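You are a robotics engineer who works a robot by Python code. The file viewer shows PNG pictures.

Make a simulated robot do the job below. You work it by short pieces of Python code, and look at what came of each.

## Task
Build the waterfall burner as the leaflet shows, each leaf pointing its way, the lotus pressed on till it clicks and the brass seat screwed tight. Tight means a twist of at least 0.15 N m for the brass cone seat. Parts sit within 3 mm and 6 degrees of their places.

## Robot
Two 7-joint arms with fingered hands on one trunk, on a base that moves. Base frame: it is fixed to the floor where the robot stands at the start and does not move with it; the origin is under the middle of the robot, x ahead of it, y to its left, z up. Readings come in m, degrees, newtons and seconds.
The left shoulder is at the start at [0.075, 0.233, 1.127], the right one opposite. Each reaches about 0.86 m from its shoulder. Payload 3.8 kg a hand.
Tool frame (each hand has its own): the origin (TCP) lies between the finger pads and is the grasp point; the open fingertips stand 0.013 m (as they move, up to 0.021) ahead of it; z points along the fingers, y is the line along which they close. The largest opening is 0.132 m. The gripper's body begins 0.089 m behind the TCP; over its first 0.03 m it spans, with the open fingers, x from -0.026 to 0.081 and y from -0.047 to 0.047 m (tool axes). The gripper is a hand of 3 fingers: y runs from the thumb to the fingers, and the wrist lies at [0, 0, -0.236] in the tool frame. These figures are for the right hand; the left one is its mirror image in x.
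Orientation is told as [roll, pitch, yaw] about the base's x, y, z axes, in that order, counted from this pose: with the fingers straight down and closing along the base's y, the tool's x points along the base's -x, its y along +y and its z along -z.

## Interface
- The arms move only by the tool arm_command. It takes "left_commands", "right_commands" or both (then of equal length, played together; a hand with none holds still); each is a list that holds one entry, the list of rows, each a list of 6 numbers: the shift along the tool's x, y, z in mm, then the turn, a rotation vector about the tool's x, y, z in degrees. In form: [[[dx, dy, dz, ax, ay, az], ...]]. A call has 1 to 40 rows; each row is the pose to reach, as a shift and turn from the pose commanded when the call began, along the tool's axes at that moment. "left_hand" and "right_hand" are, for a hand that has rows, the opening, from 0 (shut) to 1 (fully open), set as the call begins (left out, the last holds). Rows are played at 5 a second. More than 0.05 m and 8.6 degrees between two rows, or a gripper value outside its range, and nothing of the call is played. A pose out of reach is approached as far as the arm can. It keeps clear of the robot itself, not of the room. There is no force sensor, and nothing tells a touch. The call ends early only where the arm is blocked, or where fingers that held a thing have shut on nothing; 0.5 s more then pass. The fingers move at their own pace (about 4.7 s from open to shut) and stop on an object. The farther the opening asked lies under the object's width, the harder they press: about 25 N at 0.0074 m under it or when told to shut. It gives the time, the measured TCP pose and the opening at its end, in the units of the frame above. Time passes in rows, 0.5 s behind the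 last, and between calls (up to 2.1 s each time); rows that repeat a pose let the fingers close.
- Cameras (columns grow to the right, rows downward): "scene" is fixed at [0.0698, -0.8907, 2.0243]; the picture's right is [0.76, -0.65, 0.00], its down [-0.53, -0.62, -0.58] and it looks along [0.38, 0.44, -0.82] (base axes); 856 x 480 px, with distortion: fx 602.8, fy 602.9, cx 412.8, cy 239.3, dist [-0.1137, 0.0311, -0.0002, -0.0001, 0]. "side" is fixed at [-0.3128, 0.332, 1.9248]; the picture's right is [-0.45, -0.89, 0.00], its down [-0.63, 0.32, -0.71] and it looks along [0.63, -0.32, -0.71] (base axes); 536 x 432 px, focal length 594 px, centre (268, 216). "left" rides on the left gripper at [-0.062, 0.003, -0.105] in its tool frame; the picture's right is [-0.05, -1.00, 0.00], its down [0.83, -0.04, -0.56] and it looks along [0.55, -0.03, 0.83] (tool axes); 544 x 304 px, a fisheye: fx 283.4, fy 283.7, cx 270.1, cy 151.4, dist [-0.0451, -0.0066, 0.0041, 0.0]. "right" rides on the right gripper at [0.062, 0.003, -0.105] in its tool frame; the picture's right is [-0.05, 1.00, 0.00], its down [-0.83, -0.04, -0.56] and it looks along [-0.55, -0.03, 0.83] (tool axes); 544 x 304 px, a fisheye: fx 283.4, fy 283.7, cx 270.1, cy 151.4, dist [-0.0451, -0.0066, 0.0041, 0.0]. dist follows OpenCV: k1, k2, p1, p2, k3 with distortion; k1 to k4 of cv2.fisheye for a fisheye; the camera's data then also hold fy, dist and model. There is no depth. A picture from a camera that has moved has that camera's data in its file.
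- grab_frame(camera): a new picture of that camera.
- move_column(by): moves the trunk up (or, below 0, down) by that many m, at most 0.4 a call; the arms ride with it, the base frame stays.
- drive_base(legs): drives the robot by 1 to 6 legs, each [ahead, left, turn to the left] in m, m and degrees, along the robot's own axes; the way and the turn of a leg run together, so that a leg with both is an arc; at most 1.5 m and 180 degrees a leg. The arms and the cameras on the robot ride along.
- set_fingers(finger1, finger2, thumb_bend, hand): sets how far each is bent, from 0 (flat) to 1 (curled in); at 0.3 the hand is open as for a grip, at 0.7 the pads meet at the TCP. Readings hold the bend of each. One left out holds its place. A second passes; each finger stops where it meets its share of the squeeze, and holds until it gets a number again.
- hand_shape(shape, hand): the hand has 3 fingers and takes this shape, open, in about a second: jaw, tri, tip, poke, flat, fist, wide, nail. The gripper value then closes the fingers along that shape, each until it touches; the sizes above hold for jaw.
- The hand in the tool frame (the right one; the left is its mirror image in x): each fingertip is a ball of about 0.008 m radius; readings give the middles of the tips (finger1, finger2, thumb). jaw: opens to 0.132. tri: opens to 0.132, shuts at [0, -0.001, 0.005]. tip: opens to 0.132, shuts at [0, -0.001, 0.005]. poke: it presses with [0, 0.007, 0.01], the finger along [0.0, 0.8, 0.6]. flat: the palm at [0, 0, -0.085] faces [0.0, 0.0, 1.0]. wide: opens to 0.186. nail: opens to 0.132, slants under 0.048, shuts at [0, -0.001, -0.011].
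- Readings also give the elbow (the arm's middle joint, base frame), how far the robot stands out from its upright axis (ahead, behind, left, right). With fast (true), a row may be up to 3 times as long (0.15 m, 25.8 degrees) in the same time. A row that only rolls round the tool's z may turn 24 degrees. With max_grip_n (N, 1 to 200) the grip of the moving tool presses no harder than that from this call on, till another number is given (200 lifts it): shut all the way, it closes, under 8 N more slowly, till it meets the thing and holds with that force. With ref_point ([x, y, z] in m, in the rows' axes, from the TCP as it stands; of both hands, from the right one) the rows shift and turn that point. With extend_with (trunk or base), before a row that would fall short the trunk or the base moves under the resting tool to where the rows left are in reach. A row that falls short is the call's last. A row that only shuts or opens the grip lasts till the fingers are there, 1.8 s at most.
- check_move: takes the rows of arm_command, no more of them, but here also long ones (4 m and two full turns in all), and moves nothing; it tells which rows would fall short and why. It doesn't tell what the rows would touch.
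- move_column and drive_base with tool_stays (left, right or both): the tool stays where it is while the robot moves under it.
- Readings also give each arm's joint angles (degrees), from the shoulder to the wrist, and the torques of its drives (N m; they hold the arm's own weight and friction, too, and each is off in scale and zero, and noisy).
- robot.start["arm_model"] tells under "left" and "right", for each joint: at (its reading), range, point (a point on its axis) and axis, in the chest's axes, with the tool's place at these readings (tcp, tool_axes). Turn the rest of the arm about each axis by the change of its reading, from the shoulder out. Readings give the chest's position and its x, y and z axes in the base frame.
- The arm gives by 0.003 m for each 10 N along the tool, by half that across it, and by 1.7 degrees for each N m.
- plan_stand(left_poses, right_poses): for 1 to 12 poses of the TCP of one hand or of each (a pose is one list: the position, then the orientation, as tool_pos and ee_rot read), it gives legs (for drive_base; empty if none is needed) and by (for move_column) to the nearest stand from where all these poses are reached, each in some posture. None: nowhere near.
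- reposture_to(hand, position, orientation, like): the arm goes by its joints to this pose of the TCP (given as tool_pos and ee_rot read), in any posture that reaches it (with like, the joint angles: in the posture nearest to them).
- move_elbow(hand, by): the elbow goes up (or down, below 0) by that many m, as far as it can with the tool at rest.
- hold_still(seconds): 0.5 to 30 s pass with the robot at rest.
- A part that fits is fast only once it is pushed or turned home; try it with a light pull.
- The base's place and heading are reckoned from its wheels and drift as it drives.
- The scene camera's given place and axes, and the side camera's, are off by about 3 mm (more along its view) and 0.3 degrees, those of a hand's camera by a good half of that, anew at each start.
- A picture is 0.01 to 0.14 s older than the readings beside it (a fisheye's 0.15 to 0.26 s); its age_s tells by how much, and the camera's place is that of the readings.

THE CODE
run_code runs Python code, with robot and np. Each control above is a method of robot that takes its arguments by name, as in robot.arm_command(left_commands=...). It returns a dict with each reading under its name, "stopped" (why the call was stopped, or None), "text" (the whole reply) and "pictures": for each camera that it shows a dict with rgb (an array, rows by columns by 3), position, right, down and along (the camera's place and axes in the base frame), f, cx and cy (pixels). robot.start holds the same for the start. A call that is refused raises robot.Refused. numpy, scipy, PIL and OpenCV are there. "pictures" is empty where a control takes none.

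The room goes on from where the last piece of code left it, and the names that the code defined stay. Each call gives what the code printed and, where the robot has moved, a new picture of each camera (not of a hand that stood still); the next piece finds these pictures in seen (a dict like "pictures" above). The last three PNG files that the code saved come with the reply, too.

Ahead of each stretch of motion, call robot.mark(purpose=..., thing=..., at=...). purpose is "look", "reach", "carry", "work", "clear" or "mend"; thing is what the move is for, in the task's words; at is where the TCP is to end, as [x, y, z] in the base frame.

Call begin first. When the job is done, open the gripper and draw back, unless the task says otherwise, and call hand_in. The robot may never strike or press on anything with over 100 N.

Request:
begin()

```text
The code runs in /workdir/runs/start0.
time: 0.0
left_tool_pos: [0.439, 0.0166, 1.0611]
left_ee_rot: [0.0, 0.0, 0.0]
left_width: 0.132
left_shape: jaw
left_bend: [0.3, 0.3, 0.3]
left_fingertips: [[-0.0124, 0.0734, 0.0047], [0.0123, 0.0742, 0.0052], [-0.0003, -0.0742, 0.0037]]
left_joint angles: [124.5, 44.8, -66.5, 96.7, -71.0, 101.5, -7.1]
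left_joint torques: [15.14, 3.41, 6.53, -2.19, -0.05, -0.11, 0.08]
left_elbow: [0.3743, 0.301, 1.225]
right_tool_pos: [0.263, -0.353, 1.0976]
right_ee_rot: [0.0, 0.0, -0.2]
right_width: 0.1317
right_shape: jaw
right_bend: [0.3, 0.3, 0.3]
right_fingertips: [[0.0124, 0.0741, 0.0053], [-0.0116, 0.0746, 0.0051], [-0.0009, -0.0755, 0.0038]]
right_joint angles: [-3.3, 102.5, 69.8, 126.4, -51.4, 115.2, 144.7]
right_joint torques: [2.8, 8.2, 4.25, -2.75, 0.02, -0.02, -0.02]
right_elbow: [0.0918, -0.5529, 1.1895]
trunk travel left (down, up): [-0.411, 0.071]
robot x, y, heading: [-0.0013, 0.002, -0.0]
stands out: [0.526, 0.28, 0.361, 0.622]
chest position: [0.0282, -0.0011, 1.1135]
chest axes: [[0.9252, 0.0, -0.3794], [0.0, 1.0, 0.0], [0.3794, 0.0, 0.9252]]
at 0 s; pictures: scene, right, left, side
```

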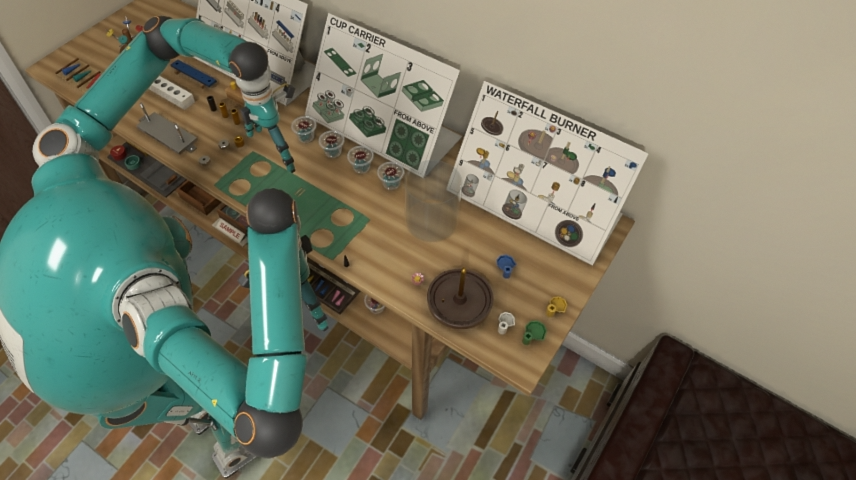

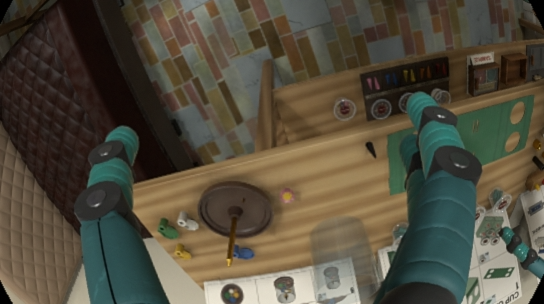

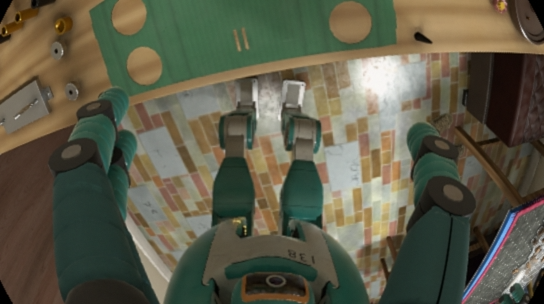

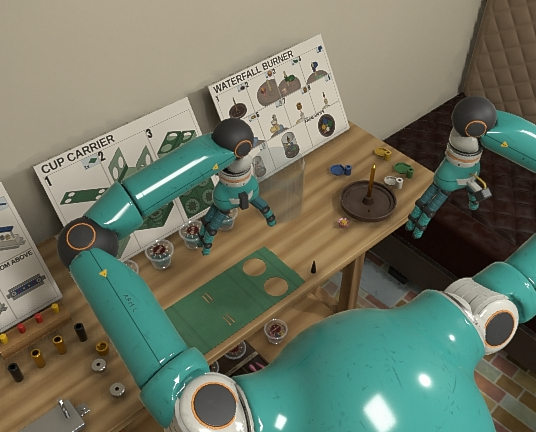

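```python
from PIL import Image
import cv2, os
print(robot.start.keys())
P=robot.start['pictures']
for k,v in P.items(): print(k,{a:b for a,b in v.items() if a!='rgb'})
def crop(p,box,s,name):
    im=Image.fromarray(p['rgb'] if isinstance(p,dict) else p).crop(box)
    im=im.resize((int(im.width*s),int(im.height*s)),Image.LANCZOS); im.save(name)
crop(P['scene'],(440,70,660,275),5,'a.png')
crop(P['scene'],(330,160,600,360),5,'b.png')
crop(P['side'],(200,25,430,290),4,'c.png')
print(robot.start['arm_model'])
```

```text
dict_keys(['stopped', 'text', 'time', 'left_tool_pos', 'left_ee_rot', 'left_width', 'left_shape', 'left_bend', 'left_fingertips', 'left_joint angles', 'left_joint torques', 'left_elbow', 'right_tool_pos', 'right_ee_rot', 'right_width', 'right_shape', 'right_bend', 'right_fingertips', 'right_joint angles', 'right_joint torques', 'right_elbow', 'trunk travel left (down, up)', 'robot x, y, heading', 'stands out', 'chest position', 'chest axes', 'pictures', 'arm_model'])
scene {'position': array([ 0.0698, -0.8907,  2.0243]), 'right': array([ 0.7587, -0.6514,  0.    ]), 'down': array([-0.5326, -0.6203, -0.5758]), 'along': array([ 0.3751,  0.4369, -0.8176]), 'f': 602.8, 'cx': 412.8, 'cy': 239.3, 'fy': 602.9, 'dist': array([-1.137e-01,  3.110e-02, -2.000e-04, -1.000e-04,  0.000e+00]), 'model': 'radial', 'age_s': 0.1}
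right {'position': array([ 0.2027, -0.3484,  1.2027]), 'right': array([ 0.0545,  0.9985, -0.0012]), 'down': array([ 0.8299, -0.0447,  0.556 ]), 'along': array([ 0.5552, -0.0313, -0.8311]), 'f': 283.4, 'cx': 270.1, 'cy': 151.4, 'fy': 283.7, 'dist': array([-0.0451, -0.0066,  0.0041,  0.    ]), 'model': 'fisheye', 'age_s': 0.239}
left {'position': array([0.5008, 0.0185, 1.1651]), 'right': array([ 0.0515, -0.9986, -0.0013]), 'down': array([-0.8299, -0.0436,  0.5562]), 'along': array([-0.5555, -0.0275, -0.8311]), 'f': 283.4, 'cx': 270.1, 'cy': 151.4, 'fy': 283.7, 'dist': array([-0.0451, -0.0066,  0.0041,  0.    ]), 'model': 'fisheye', 'age_s': 0.202}
side {'position': array([-0.3128,  0.332 ,  1.9248]), 'right': array([-0.4542, -0.8909,  0.    ]), 'down': array([-0.6301,  0.3213, -0.7069]), 'along': array([ 0.6298, -0.3211, -0.7073]), 'f': 593.5, 'cx': 268.0, 'cy': 216.0, 'age_s': 0.048}
{'left': {'at': [124.48, 44.76, -66.45, 96.74, -71.05, 101.47, -7.11], 'range': [[-66.0, 170.0], [-23.0, 147.0], [-147.0, 147.0], [2.0, 144.0], [-164.0, 164.0], [-115.0, 115.0], [-172.0, 172.0]], 'point': [[0.02, 0.1739, 0.0], [0.0368, 0.2335, 0.0305], [0.1075, 0.2619, 0.0901], [0.2761, 0.3003, 0.2382], [0.3015, 0.213, 0.2792], [0.309, 0.0162, 0.3256], [0.3298, 0.0162, 0.2747]], 'axis': [[0.0, -0.9553, -0.2955], [-0.5661, -0.2436, 0.7875], [-0.7307, -0.2939, -0.6162], [0.6714, -0.1459, -0.7266], [-0.037, 0.9726, -0.2295], [0.9181, 0.1238, 0.3765], [-0.3793, -0.0004, 0.9253]], 'slides': [False, False, False, False, False, False, False], 'tcp': [0.3986, 0.0163, 0.1069], 'tool_axes': [[-0.9253, 0.0, -0.3793], [-0.0002, 1.0, 0.0004], [0.3793, 0.0004, -0.9253]]}, 'right': {'at': [-3.33, 102.52, 69.83, 126.44, -51.42, 115.16, 144.67], 'range': [[-66.0, 170.0], [-23.0, 147.0], [-147.0, 147.0], [2.0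, 144.0], [-164.0, 164.0], [-115.0, 115.0], [-172.0, 172.0]], 'point': [[0.02, -0.1739, 0.0], [0.0188, -0.2429, 0.0], [0.0184, -0.3373, 0.021], [0.0291, -0.5518, 0.0964], [0.0668, -0.5013, 0.1737], [0.1322, -0.3519, 0.2935], [0.1531, -0.3519, 0.2426]], 'axis': [[0.0, -0.9553, 0.2955], [-0.9983, 0.0172, 0.0555], [-0.0047, -0.9762, 0.2168], [-0.9171, 0.0907, 0.3882], [0.3235, 0.7383, 0.5918], [-0.754, 0.579, -0.3102], [0.3799, -0.0008, -0.925]], 'slides': [False, False, False, False, False, False, False], 'tcp': [0.222, -0.352, 0.0748], 'tool_axes': [[-0.925, 0.0009, -0.3799], [0.0011, 1.0, -0.0004], [0.3799, -0.0008, -0.925]]}}
at 0 s; pictures: a.png, b.png, c.png
```

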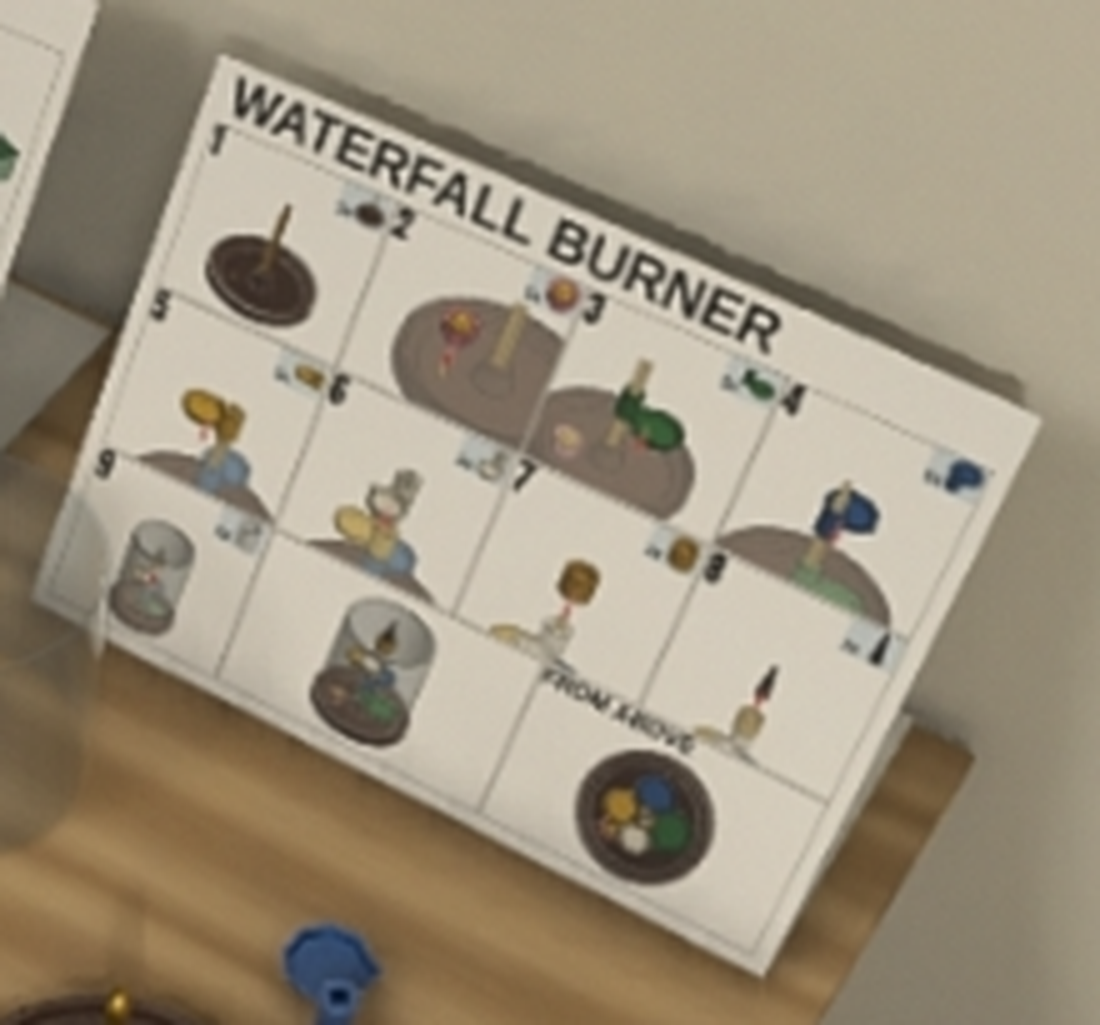

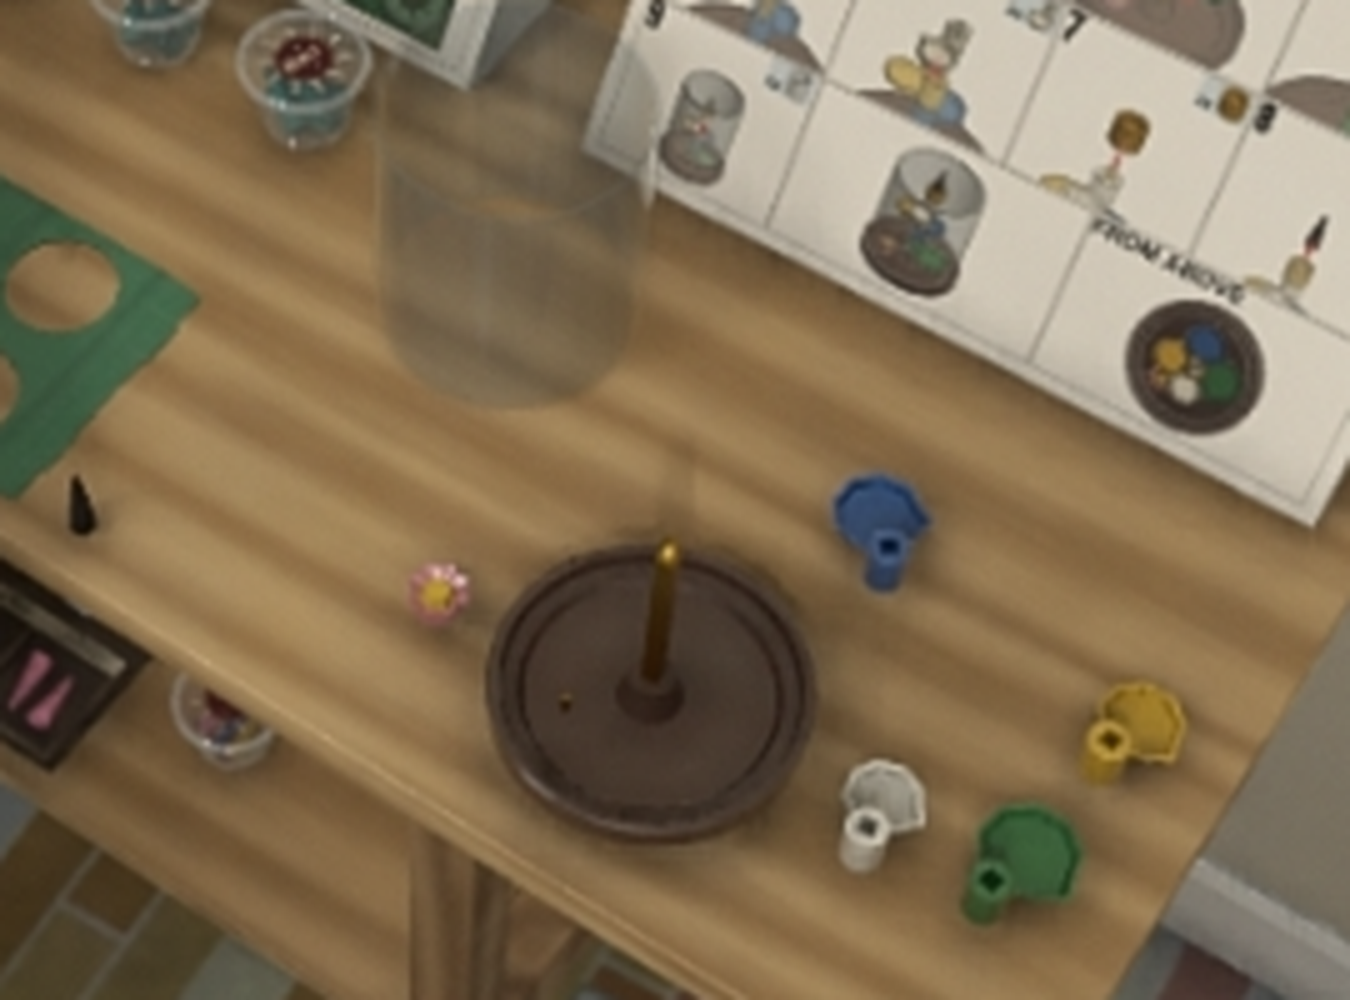

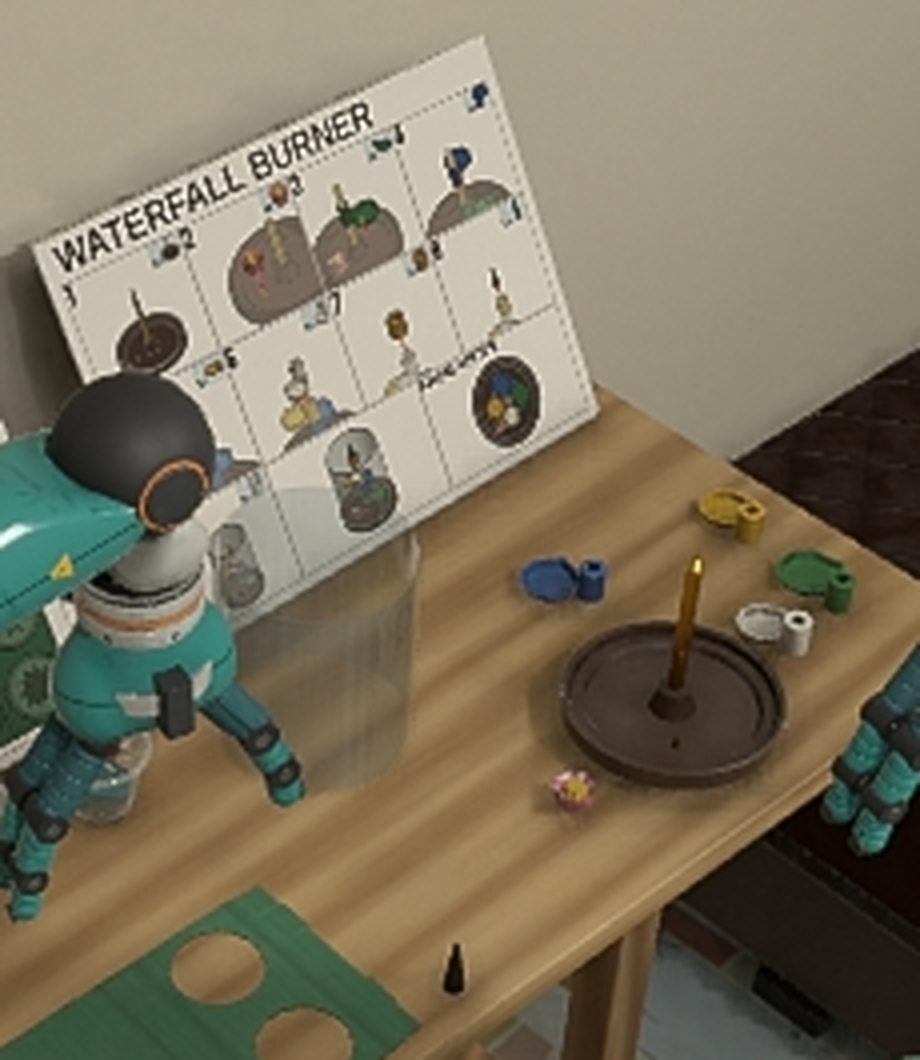

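```python
crop(P['scene'],(130,50,330,220),6,'a.png')
crop(P['side'],(0,290,180,432),6,'b.png')
crop(P['left'],(0,0,140,140),7,'c.png')
def Kd(p):
    K=np.array([[p['f'],0,p['cx']],[0,p.get('fy',p['f']),p['cy']],[0,0,1.]])
    return K,np.array(p.get('dist',np.zeros(5)),float)
def Rc(p): return np.array([p['right'],p['down'],p['along']],float)
def ray(p,uv):
    K,d=Kd(p); a=np.array(uv,float).reshape(-1,1,2)
    if p.get('model')=='fisheye': n=cv2.fisheye.undistortPoints(a,K,d[:4].reshape(4,1))
    else: n=cv2.undistortPointsIter(a,K,d,None,None,(3,50,1e-10))
    n=n.reshape(-1,2); v=np.c_[n,np.ones(len(n))]@Rc(p)
    v/=np.linalg.norm(v,axis=1,keepdims=True)
    return v[0] if np.ndim(uv)==1 else v
def proj(p,X):
    K,d=Kd(p); X0=np.array(X,float); Xc=(X0.reshape(-1,3)-p['position'])@Rc(p).T
    if p.get('model')=='fisheye':
        r=np.hypot(Xc[:,0],Xc[:,1])+1e-12; th=np.arctan2(r,Xc[:,2])
        td=th*(1+d[0]*th**2+d[1]*th**4+d[2]*th**6+d[3]*th**8)
        uv=np.c_[K[0,0]*td*Xc[:,0]/r+K[0,2],K[1,1]*td*Xc[:,1]/r+K[1,2]]
    else:
        uv=cv2.projectPoints(Xc,np.zeros(3),np.zeros(3),K,d)[0].reshape(-1,2)
    return uv[0] if X0.ndim==1 else uv
def onz(p,uv,z):
    v=ray(p,uv); return p['position']+v*((z-p['position'][2])/v[...,2])[...,None] if np.ndim(uv)>1 else p['position']+v*(z-p['position'][2])/v[2]
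def tri(obs):
    A=np.zeros((3,3));b=np.zeros(3)
    for p,uv in obs:
        v=ray(p,uv);M=np.eye(3)-np.outer(v,v);A+=M;b+=M@p['position']
    X=np.linalg.solve(A,b)
    return X.round(4),[np.round(proj(p,X)-uv,1).tolist() for p,uv in obs]
S,D,R_=P['scene'],P['side'],P['right']
def sc(u,v): return (330+(u+.5)/5-.5,160+(v+.5)/5-.5)
def sd(u,v): return (200+(u+.5)/4-.5,25+(v+.5)/4-.5)
for n,a,b in [('rodtip',(669,543),(697,559)),('pin',(566,700),(675,742)),('lotus',(437,594),(574,790)),('conetip',(77,478),(456,944)),('conebase',(83,524),(454,986)),('blue',(889,546),(594,566)),('yellow',(1109,738),(753,506)),('green',(991,879),(842,578)),('white',(868,826),(798,618)),('dishc',(651,686),(674,697))]:
    print(n,tri([(S,sc(*a)),(D,sd(*b))]))
```

```text
rodtip (array([ 0.6006, -0.4391,  0.9441]), [[0.5, -1.1], [0.6, 0.7]])
pin (array([ 0.5675, -0.4181,  0.8188]), [[0.4, -1.0], [0.6, 0.7]])
lotus (array([ 0.561 , -0.3355,  0.817 ]), [[0.5, -1.1], [0.7, 0.8]])
conetip (array([ 0.4634, -0.1883,  0.8425]), [[0.5, -1.0], [0.7, 0.8]])
conebase (array([ 0.4623, -0.1888,  0.8041]), [[0.5, -1.0], [0.7, 0.8]])
blue (array([ 0.7347, -0.4599,  0.829 ]), [[0.5, -1.1], [0.6, 0.7]])
yellow (array([ 0.7361, -0.598 ,  0.8314]), [[0.6, -1.4], [0.8, 0.9]])
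green (array([ 0.6452, -0.6106,  0.8276]), [[0.5, -1.1], [0.6, 0.7]])
white (array([ 0.6228, -0.5566,  0.8286]), [[0.6, -1.3], [0.8, 0.9]])
dishc (array([ 0.6008, -0.4393,  0.8224]), [[0.5, -1.1], [0.7, 0.8]])
at 0 s; pictures: a.png, b.png, c.png
```

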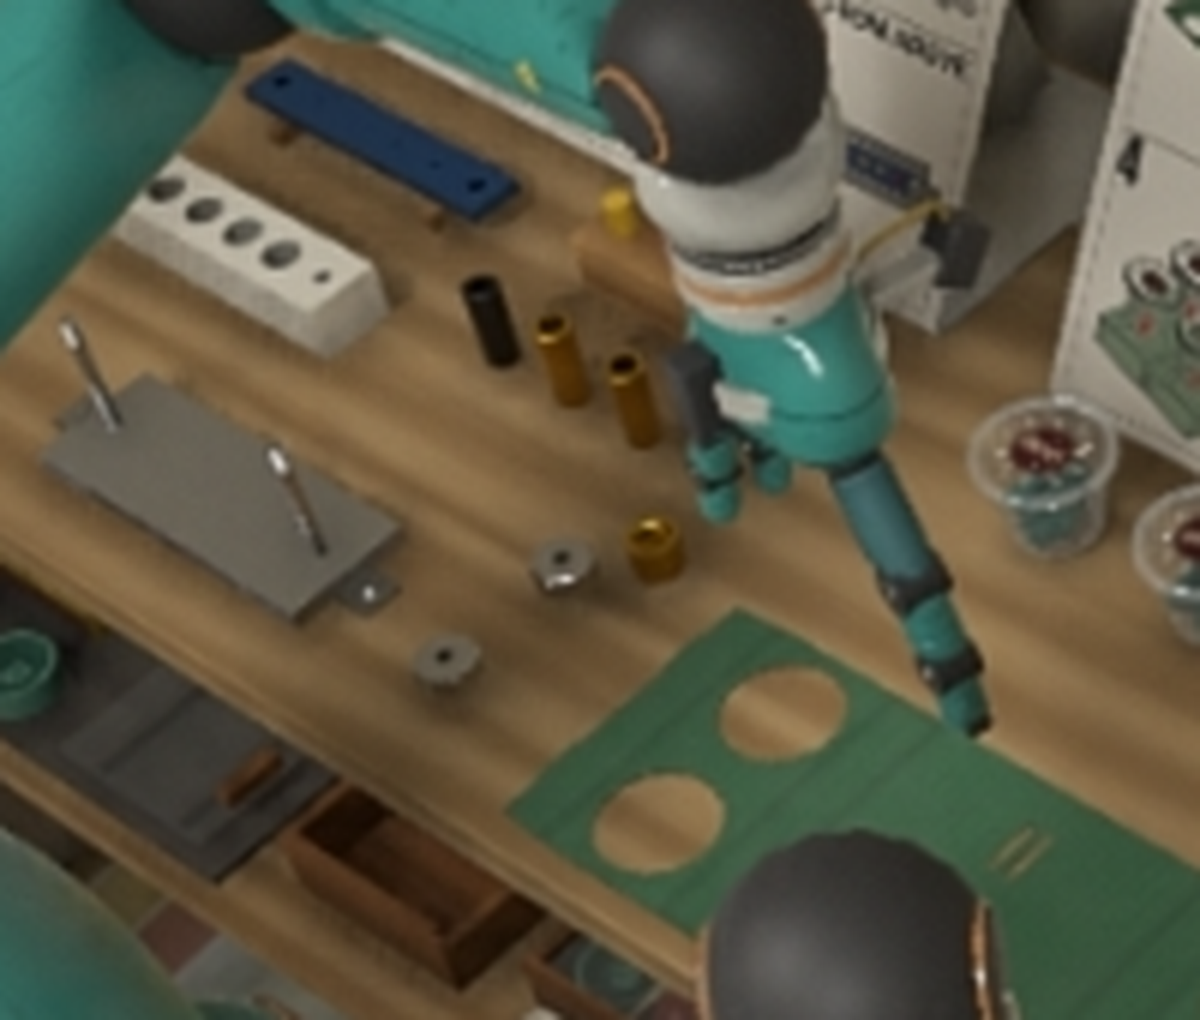

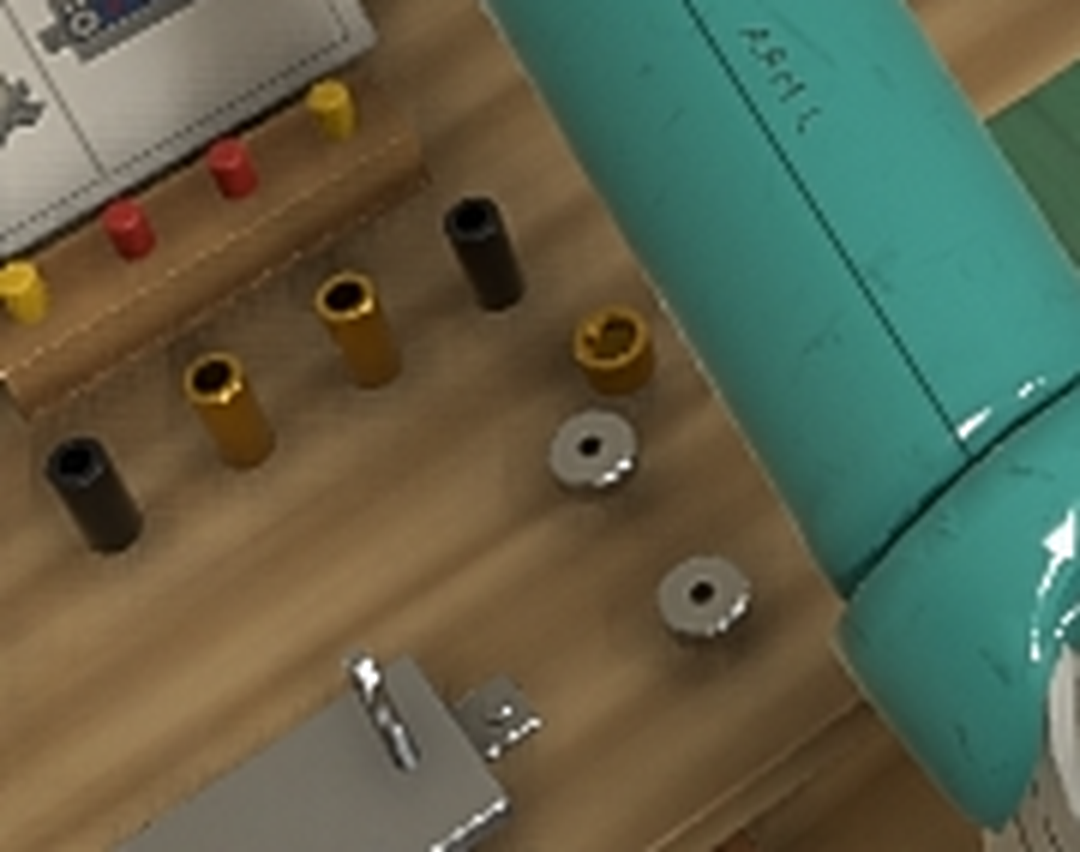

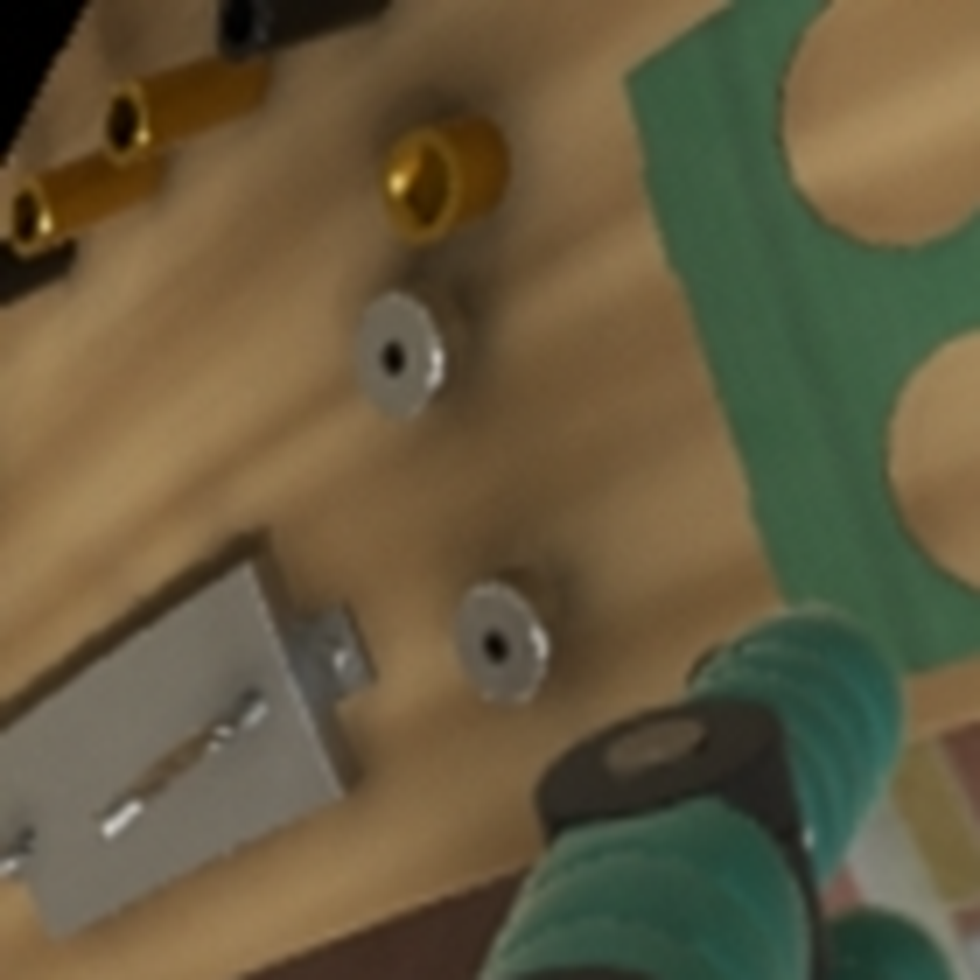

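```python
def gf(c):
    r=robot.grab_frame(camera=c); return r['pictures'][c]
def avg(c,n=8):
    ps=[gf(c) for i in range(n)]; p=dict(ps[-1]); p['rgb']=np.mean([q['rgb'] for q in ps],0).round().astype(np.uint8); return p
r=robot.grab_frame(camera='scene'); print(r['text'])
S=avg('scene');D=avg('side');R_=avg('right');L_=avg('left')
S0,D0,R0,L0=S,D,R_,L_
def cc(box,s): return lambda u,v:(box[0]+(u+.5)/s-.5,box[1]+(v+.5)/s-.5)
print('seat',tri([(S,cc((130,50),6)(654,538)),(D,cc((0,290),6)(611,338)),(L_,cc((0,0),7)(421,185))]))
a=cc((440,70),5)
cs=[a(221,55),a(1041,418),a(765,975),a(32,598)]
cd=[sd(33,243),sd(483,37),sd(598,411)]
for i in range(3): print(tri([(S,cs[i]),(D,cd[i])]))
C=[tri([(S,cs[i]),(D,cd[i])])[0] for i in range(3)]
def rect(p,O,U,V,w,h):
    u,v=np.meshgrid(np.linspace(0,1,w),np.linspace(0,1,h))
    X=O+u[...,None]*U+v[...,None]*V
    uv=proj(p,X.reshape(-1,3)).reshape(h,w,2).astype(np.float32)
    return cv2.remap(p['rgb'],uv[...,0],uv[...,1],cv2.INTER_LANCZOS4)
U=C[1]-C[0];V=C[2]-C[1];print(np.linalg.norm(U),np.linalg.norm(V))
w=1400;h=int(w*np.linalg.norm(V)/np.linalg.norm(U))
Image.fromarray(rect(S,C[0],U,V,w,h)).save('a.png')
Image.fromarray(rect(D,C[0],U,V,w,h)).save('b.png')
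crop(R_,(140,130,400,304),5,'c.png')
```

```text
taken
seat (array([0.4773, 0.3309, 0.8218]), [[0.7, -0.7], [0.4, 0.8], [-0.1, 0.7]])
(array([ 0.9452, -0.1351,  1.0694]), [[0.4, -1.1], [0.6, 0.9]])
(array([ 1.0562, -0.5399,  1.0663]), [[0.2, -0.5], [0.2, 0.3]])
(array([ 0.9134, -0.5797,  0.8065]), [[0.4, -1.0], [0.5, 0.7]])
0.4197542733552573 0.29911857180723506
at 0 s; pictures: a.png, b.png, c.png
```

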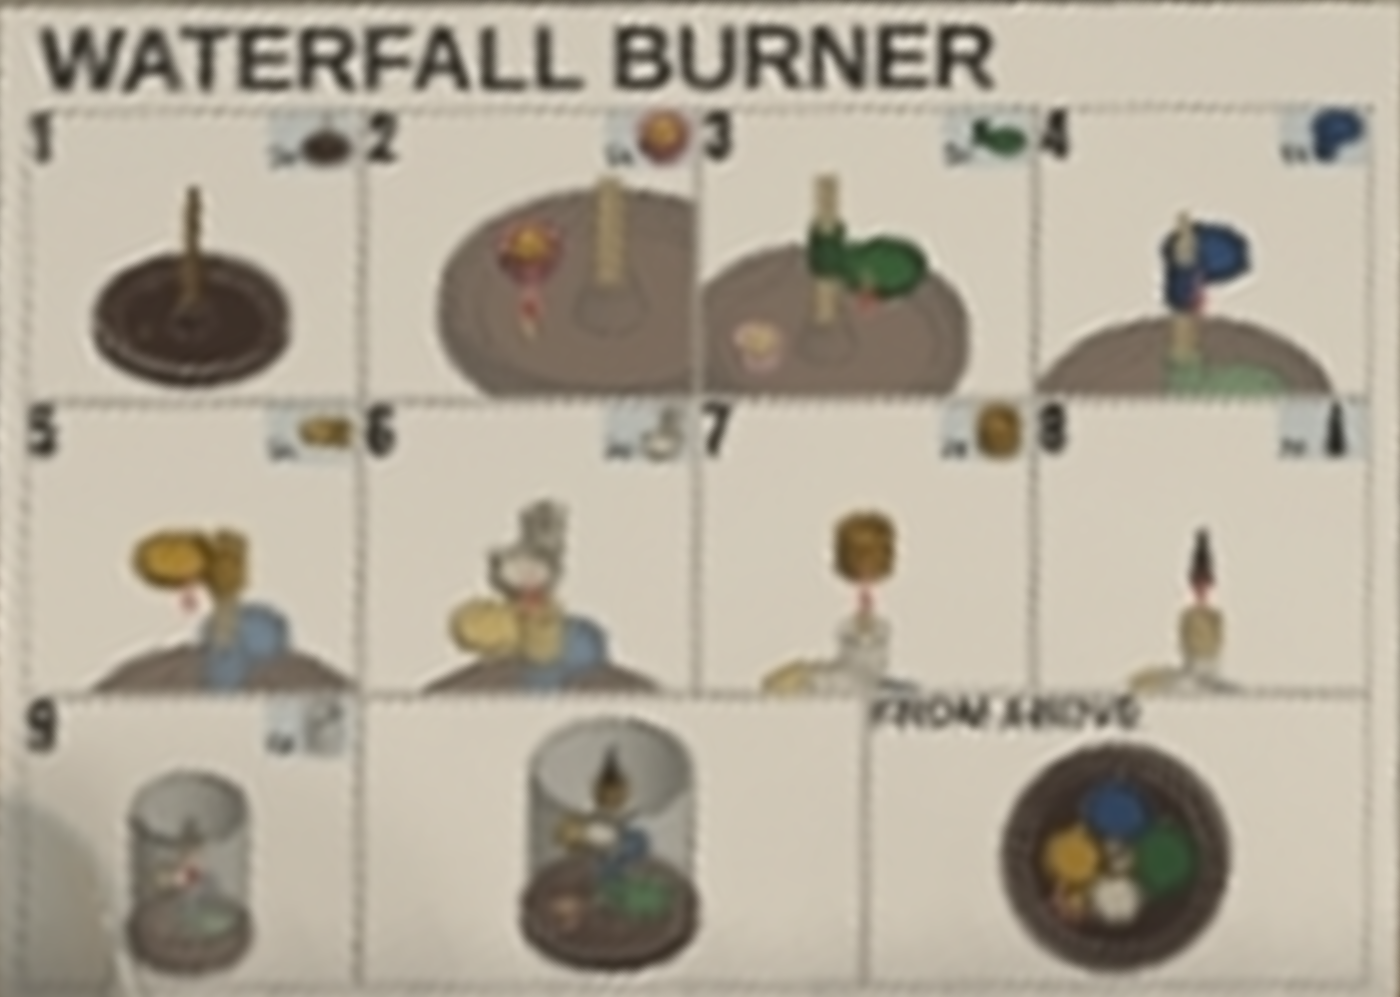

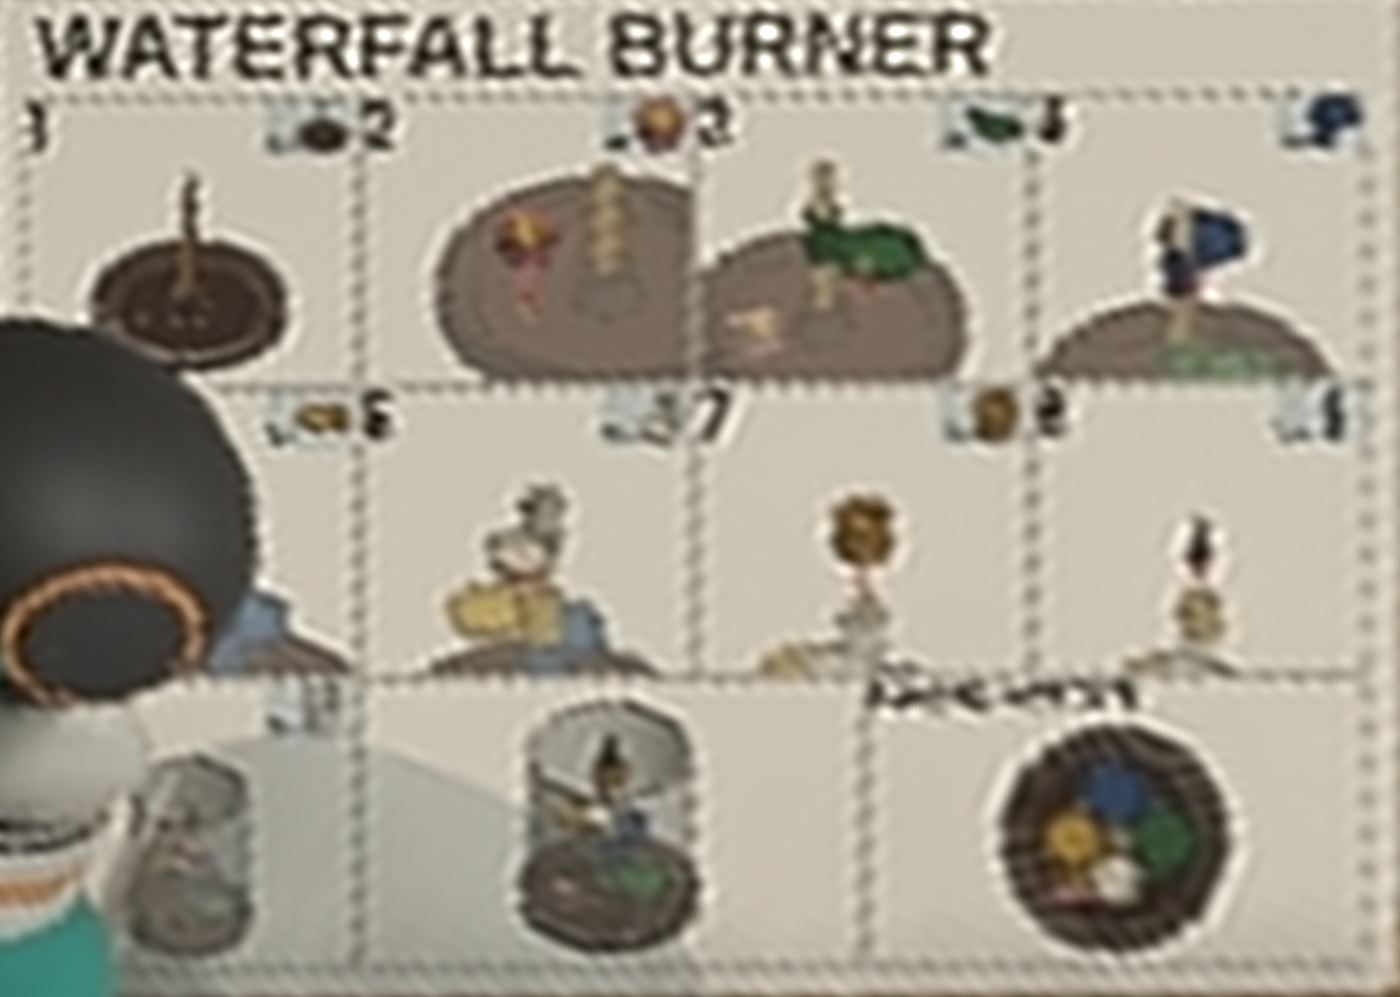

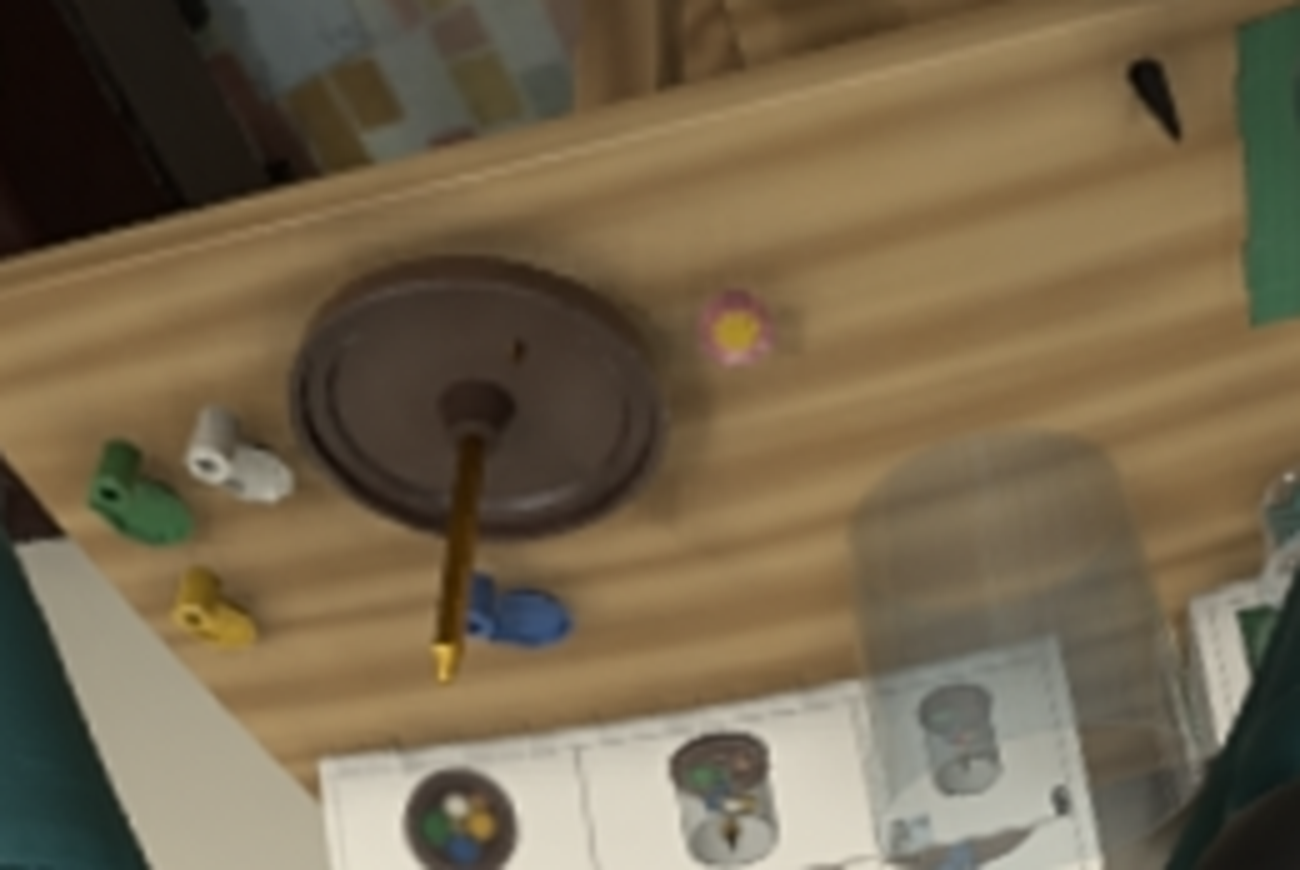

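```python
from scipy.spatial.transform import Rotation as Rot, Slerp
from scipy.optimize import least_squares
from PIL import ImageDraw
def topdown(p,cx,cy,z,half,n=900,grid=0.01,name=None):
    # picture: up = +x, left = +y
    O=np.array([cx+half,cy+half,z]); im=Image.fromarray(rect(p,O,np.array([0,-2*half,0.]),np.array([-2*half,0,0.]),n,n))
    if grid:
        d=ImageDraw.Draw(im)
        for x in np.arange(np.ceil((cx-half)/grid)*grid,cx+half,grid):
            v=(cx+half-x)/2/half*(n-1); d.line([(0,v),(12,v)],fill='red'); d.text((14,v-5),'%.3f'%x,fill='red')
            for y in np.arange(np.ceil((cy-half)/grid)*grid,cy+half,grid):
                u=(cy+half-y)/2/half*(n-1); d.ellipse([u-1,v-1,u+1,v+1],fill='red')
        for y in np.arange(np.ceil((cy-half)/grid)*grid,cy+half,grid):
            u=(cy+half-y)/2/half*(n-1); d.text((u-15,2),'%.3f'%y,fill='red')
    if name: im.save(name)
    return im
topdown(S,0.55,-0.2,0.802,0.65,1100,0.1,'a.png')
topdown(L_,0.15,0,0.03,0.5,900,0.1,'b.png')
def cat(ims,name,cols=None):
    cols=cols or len(ims); w=max(i.width for i in ims);h=max(i.height for i in ims)
    o=Image.new('RGB',(w*cols,h*((len(ims)+cols-1)//cols)))
    for k,i in enumerate(ims): o.paste(i,((k%cols)*w,(k//cols)*h))
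    o.save(name)
def zoom(p,X,half,s):
    uv=proj(p,X) if len(X)==3 else X
    b=(int(round(uv[0]-half)),int(round(uv[1]-half))); b=b+(b[0]+2*half,b[1]+2*half)
    im=Image.fromarray(p['rgb']).crop(b).resize((2*half*s,2*half*s),Image.BICUBIC)
    ImageDraw.Draw(im).text((2,2),str(b[:2])+' x%d'%s,fill='red')
    return im
leaf0=dict(blue=[0.7347,-0.4599,0.829],yellow=[0.7361,-0.598,0.829],green=[0.6452,-0.6106,0.829],white=[0.6228,-0.5566,0.829])
cat([zoom(p,leaf0[k],22,9) for p in (S,D,R_) for k in leaf0],'c.png',4)
```

```text
at 0 s; pictures: a.png, b.png, c.png
```

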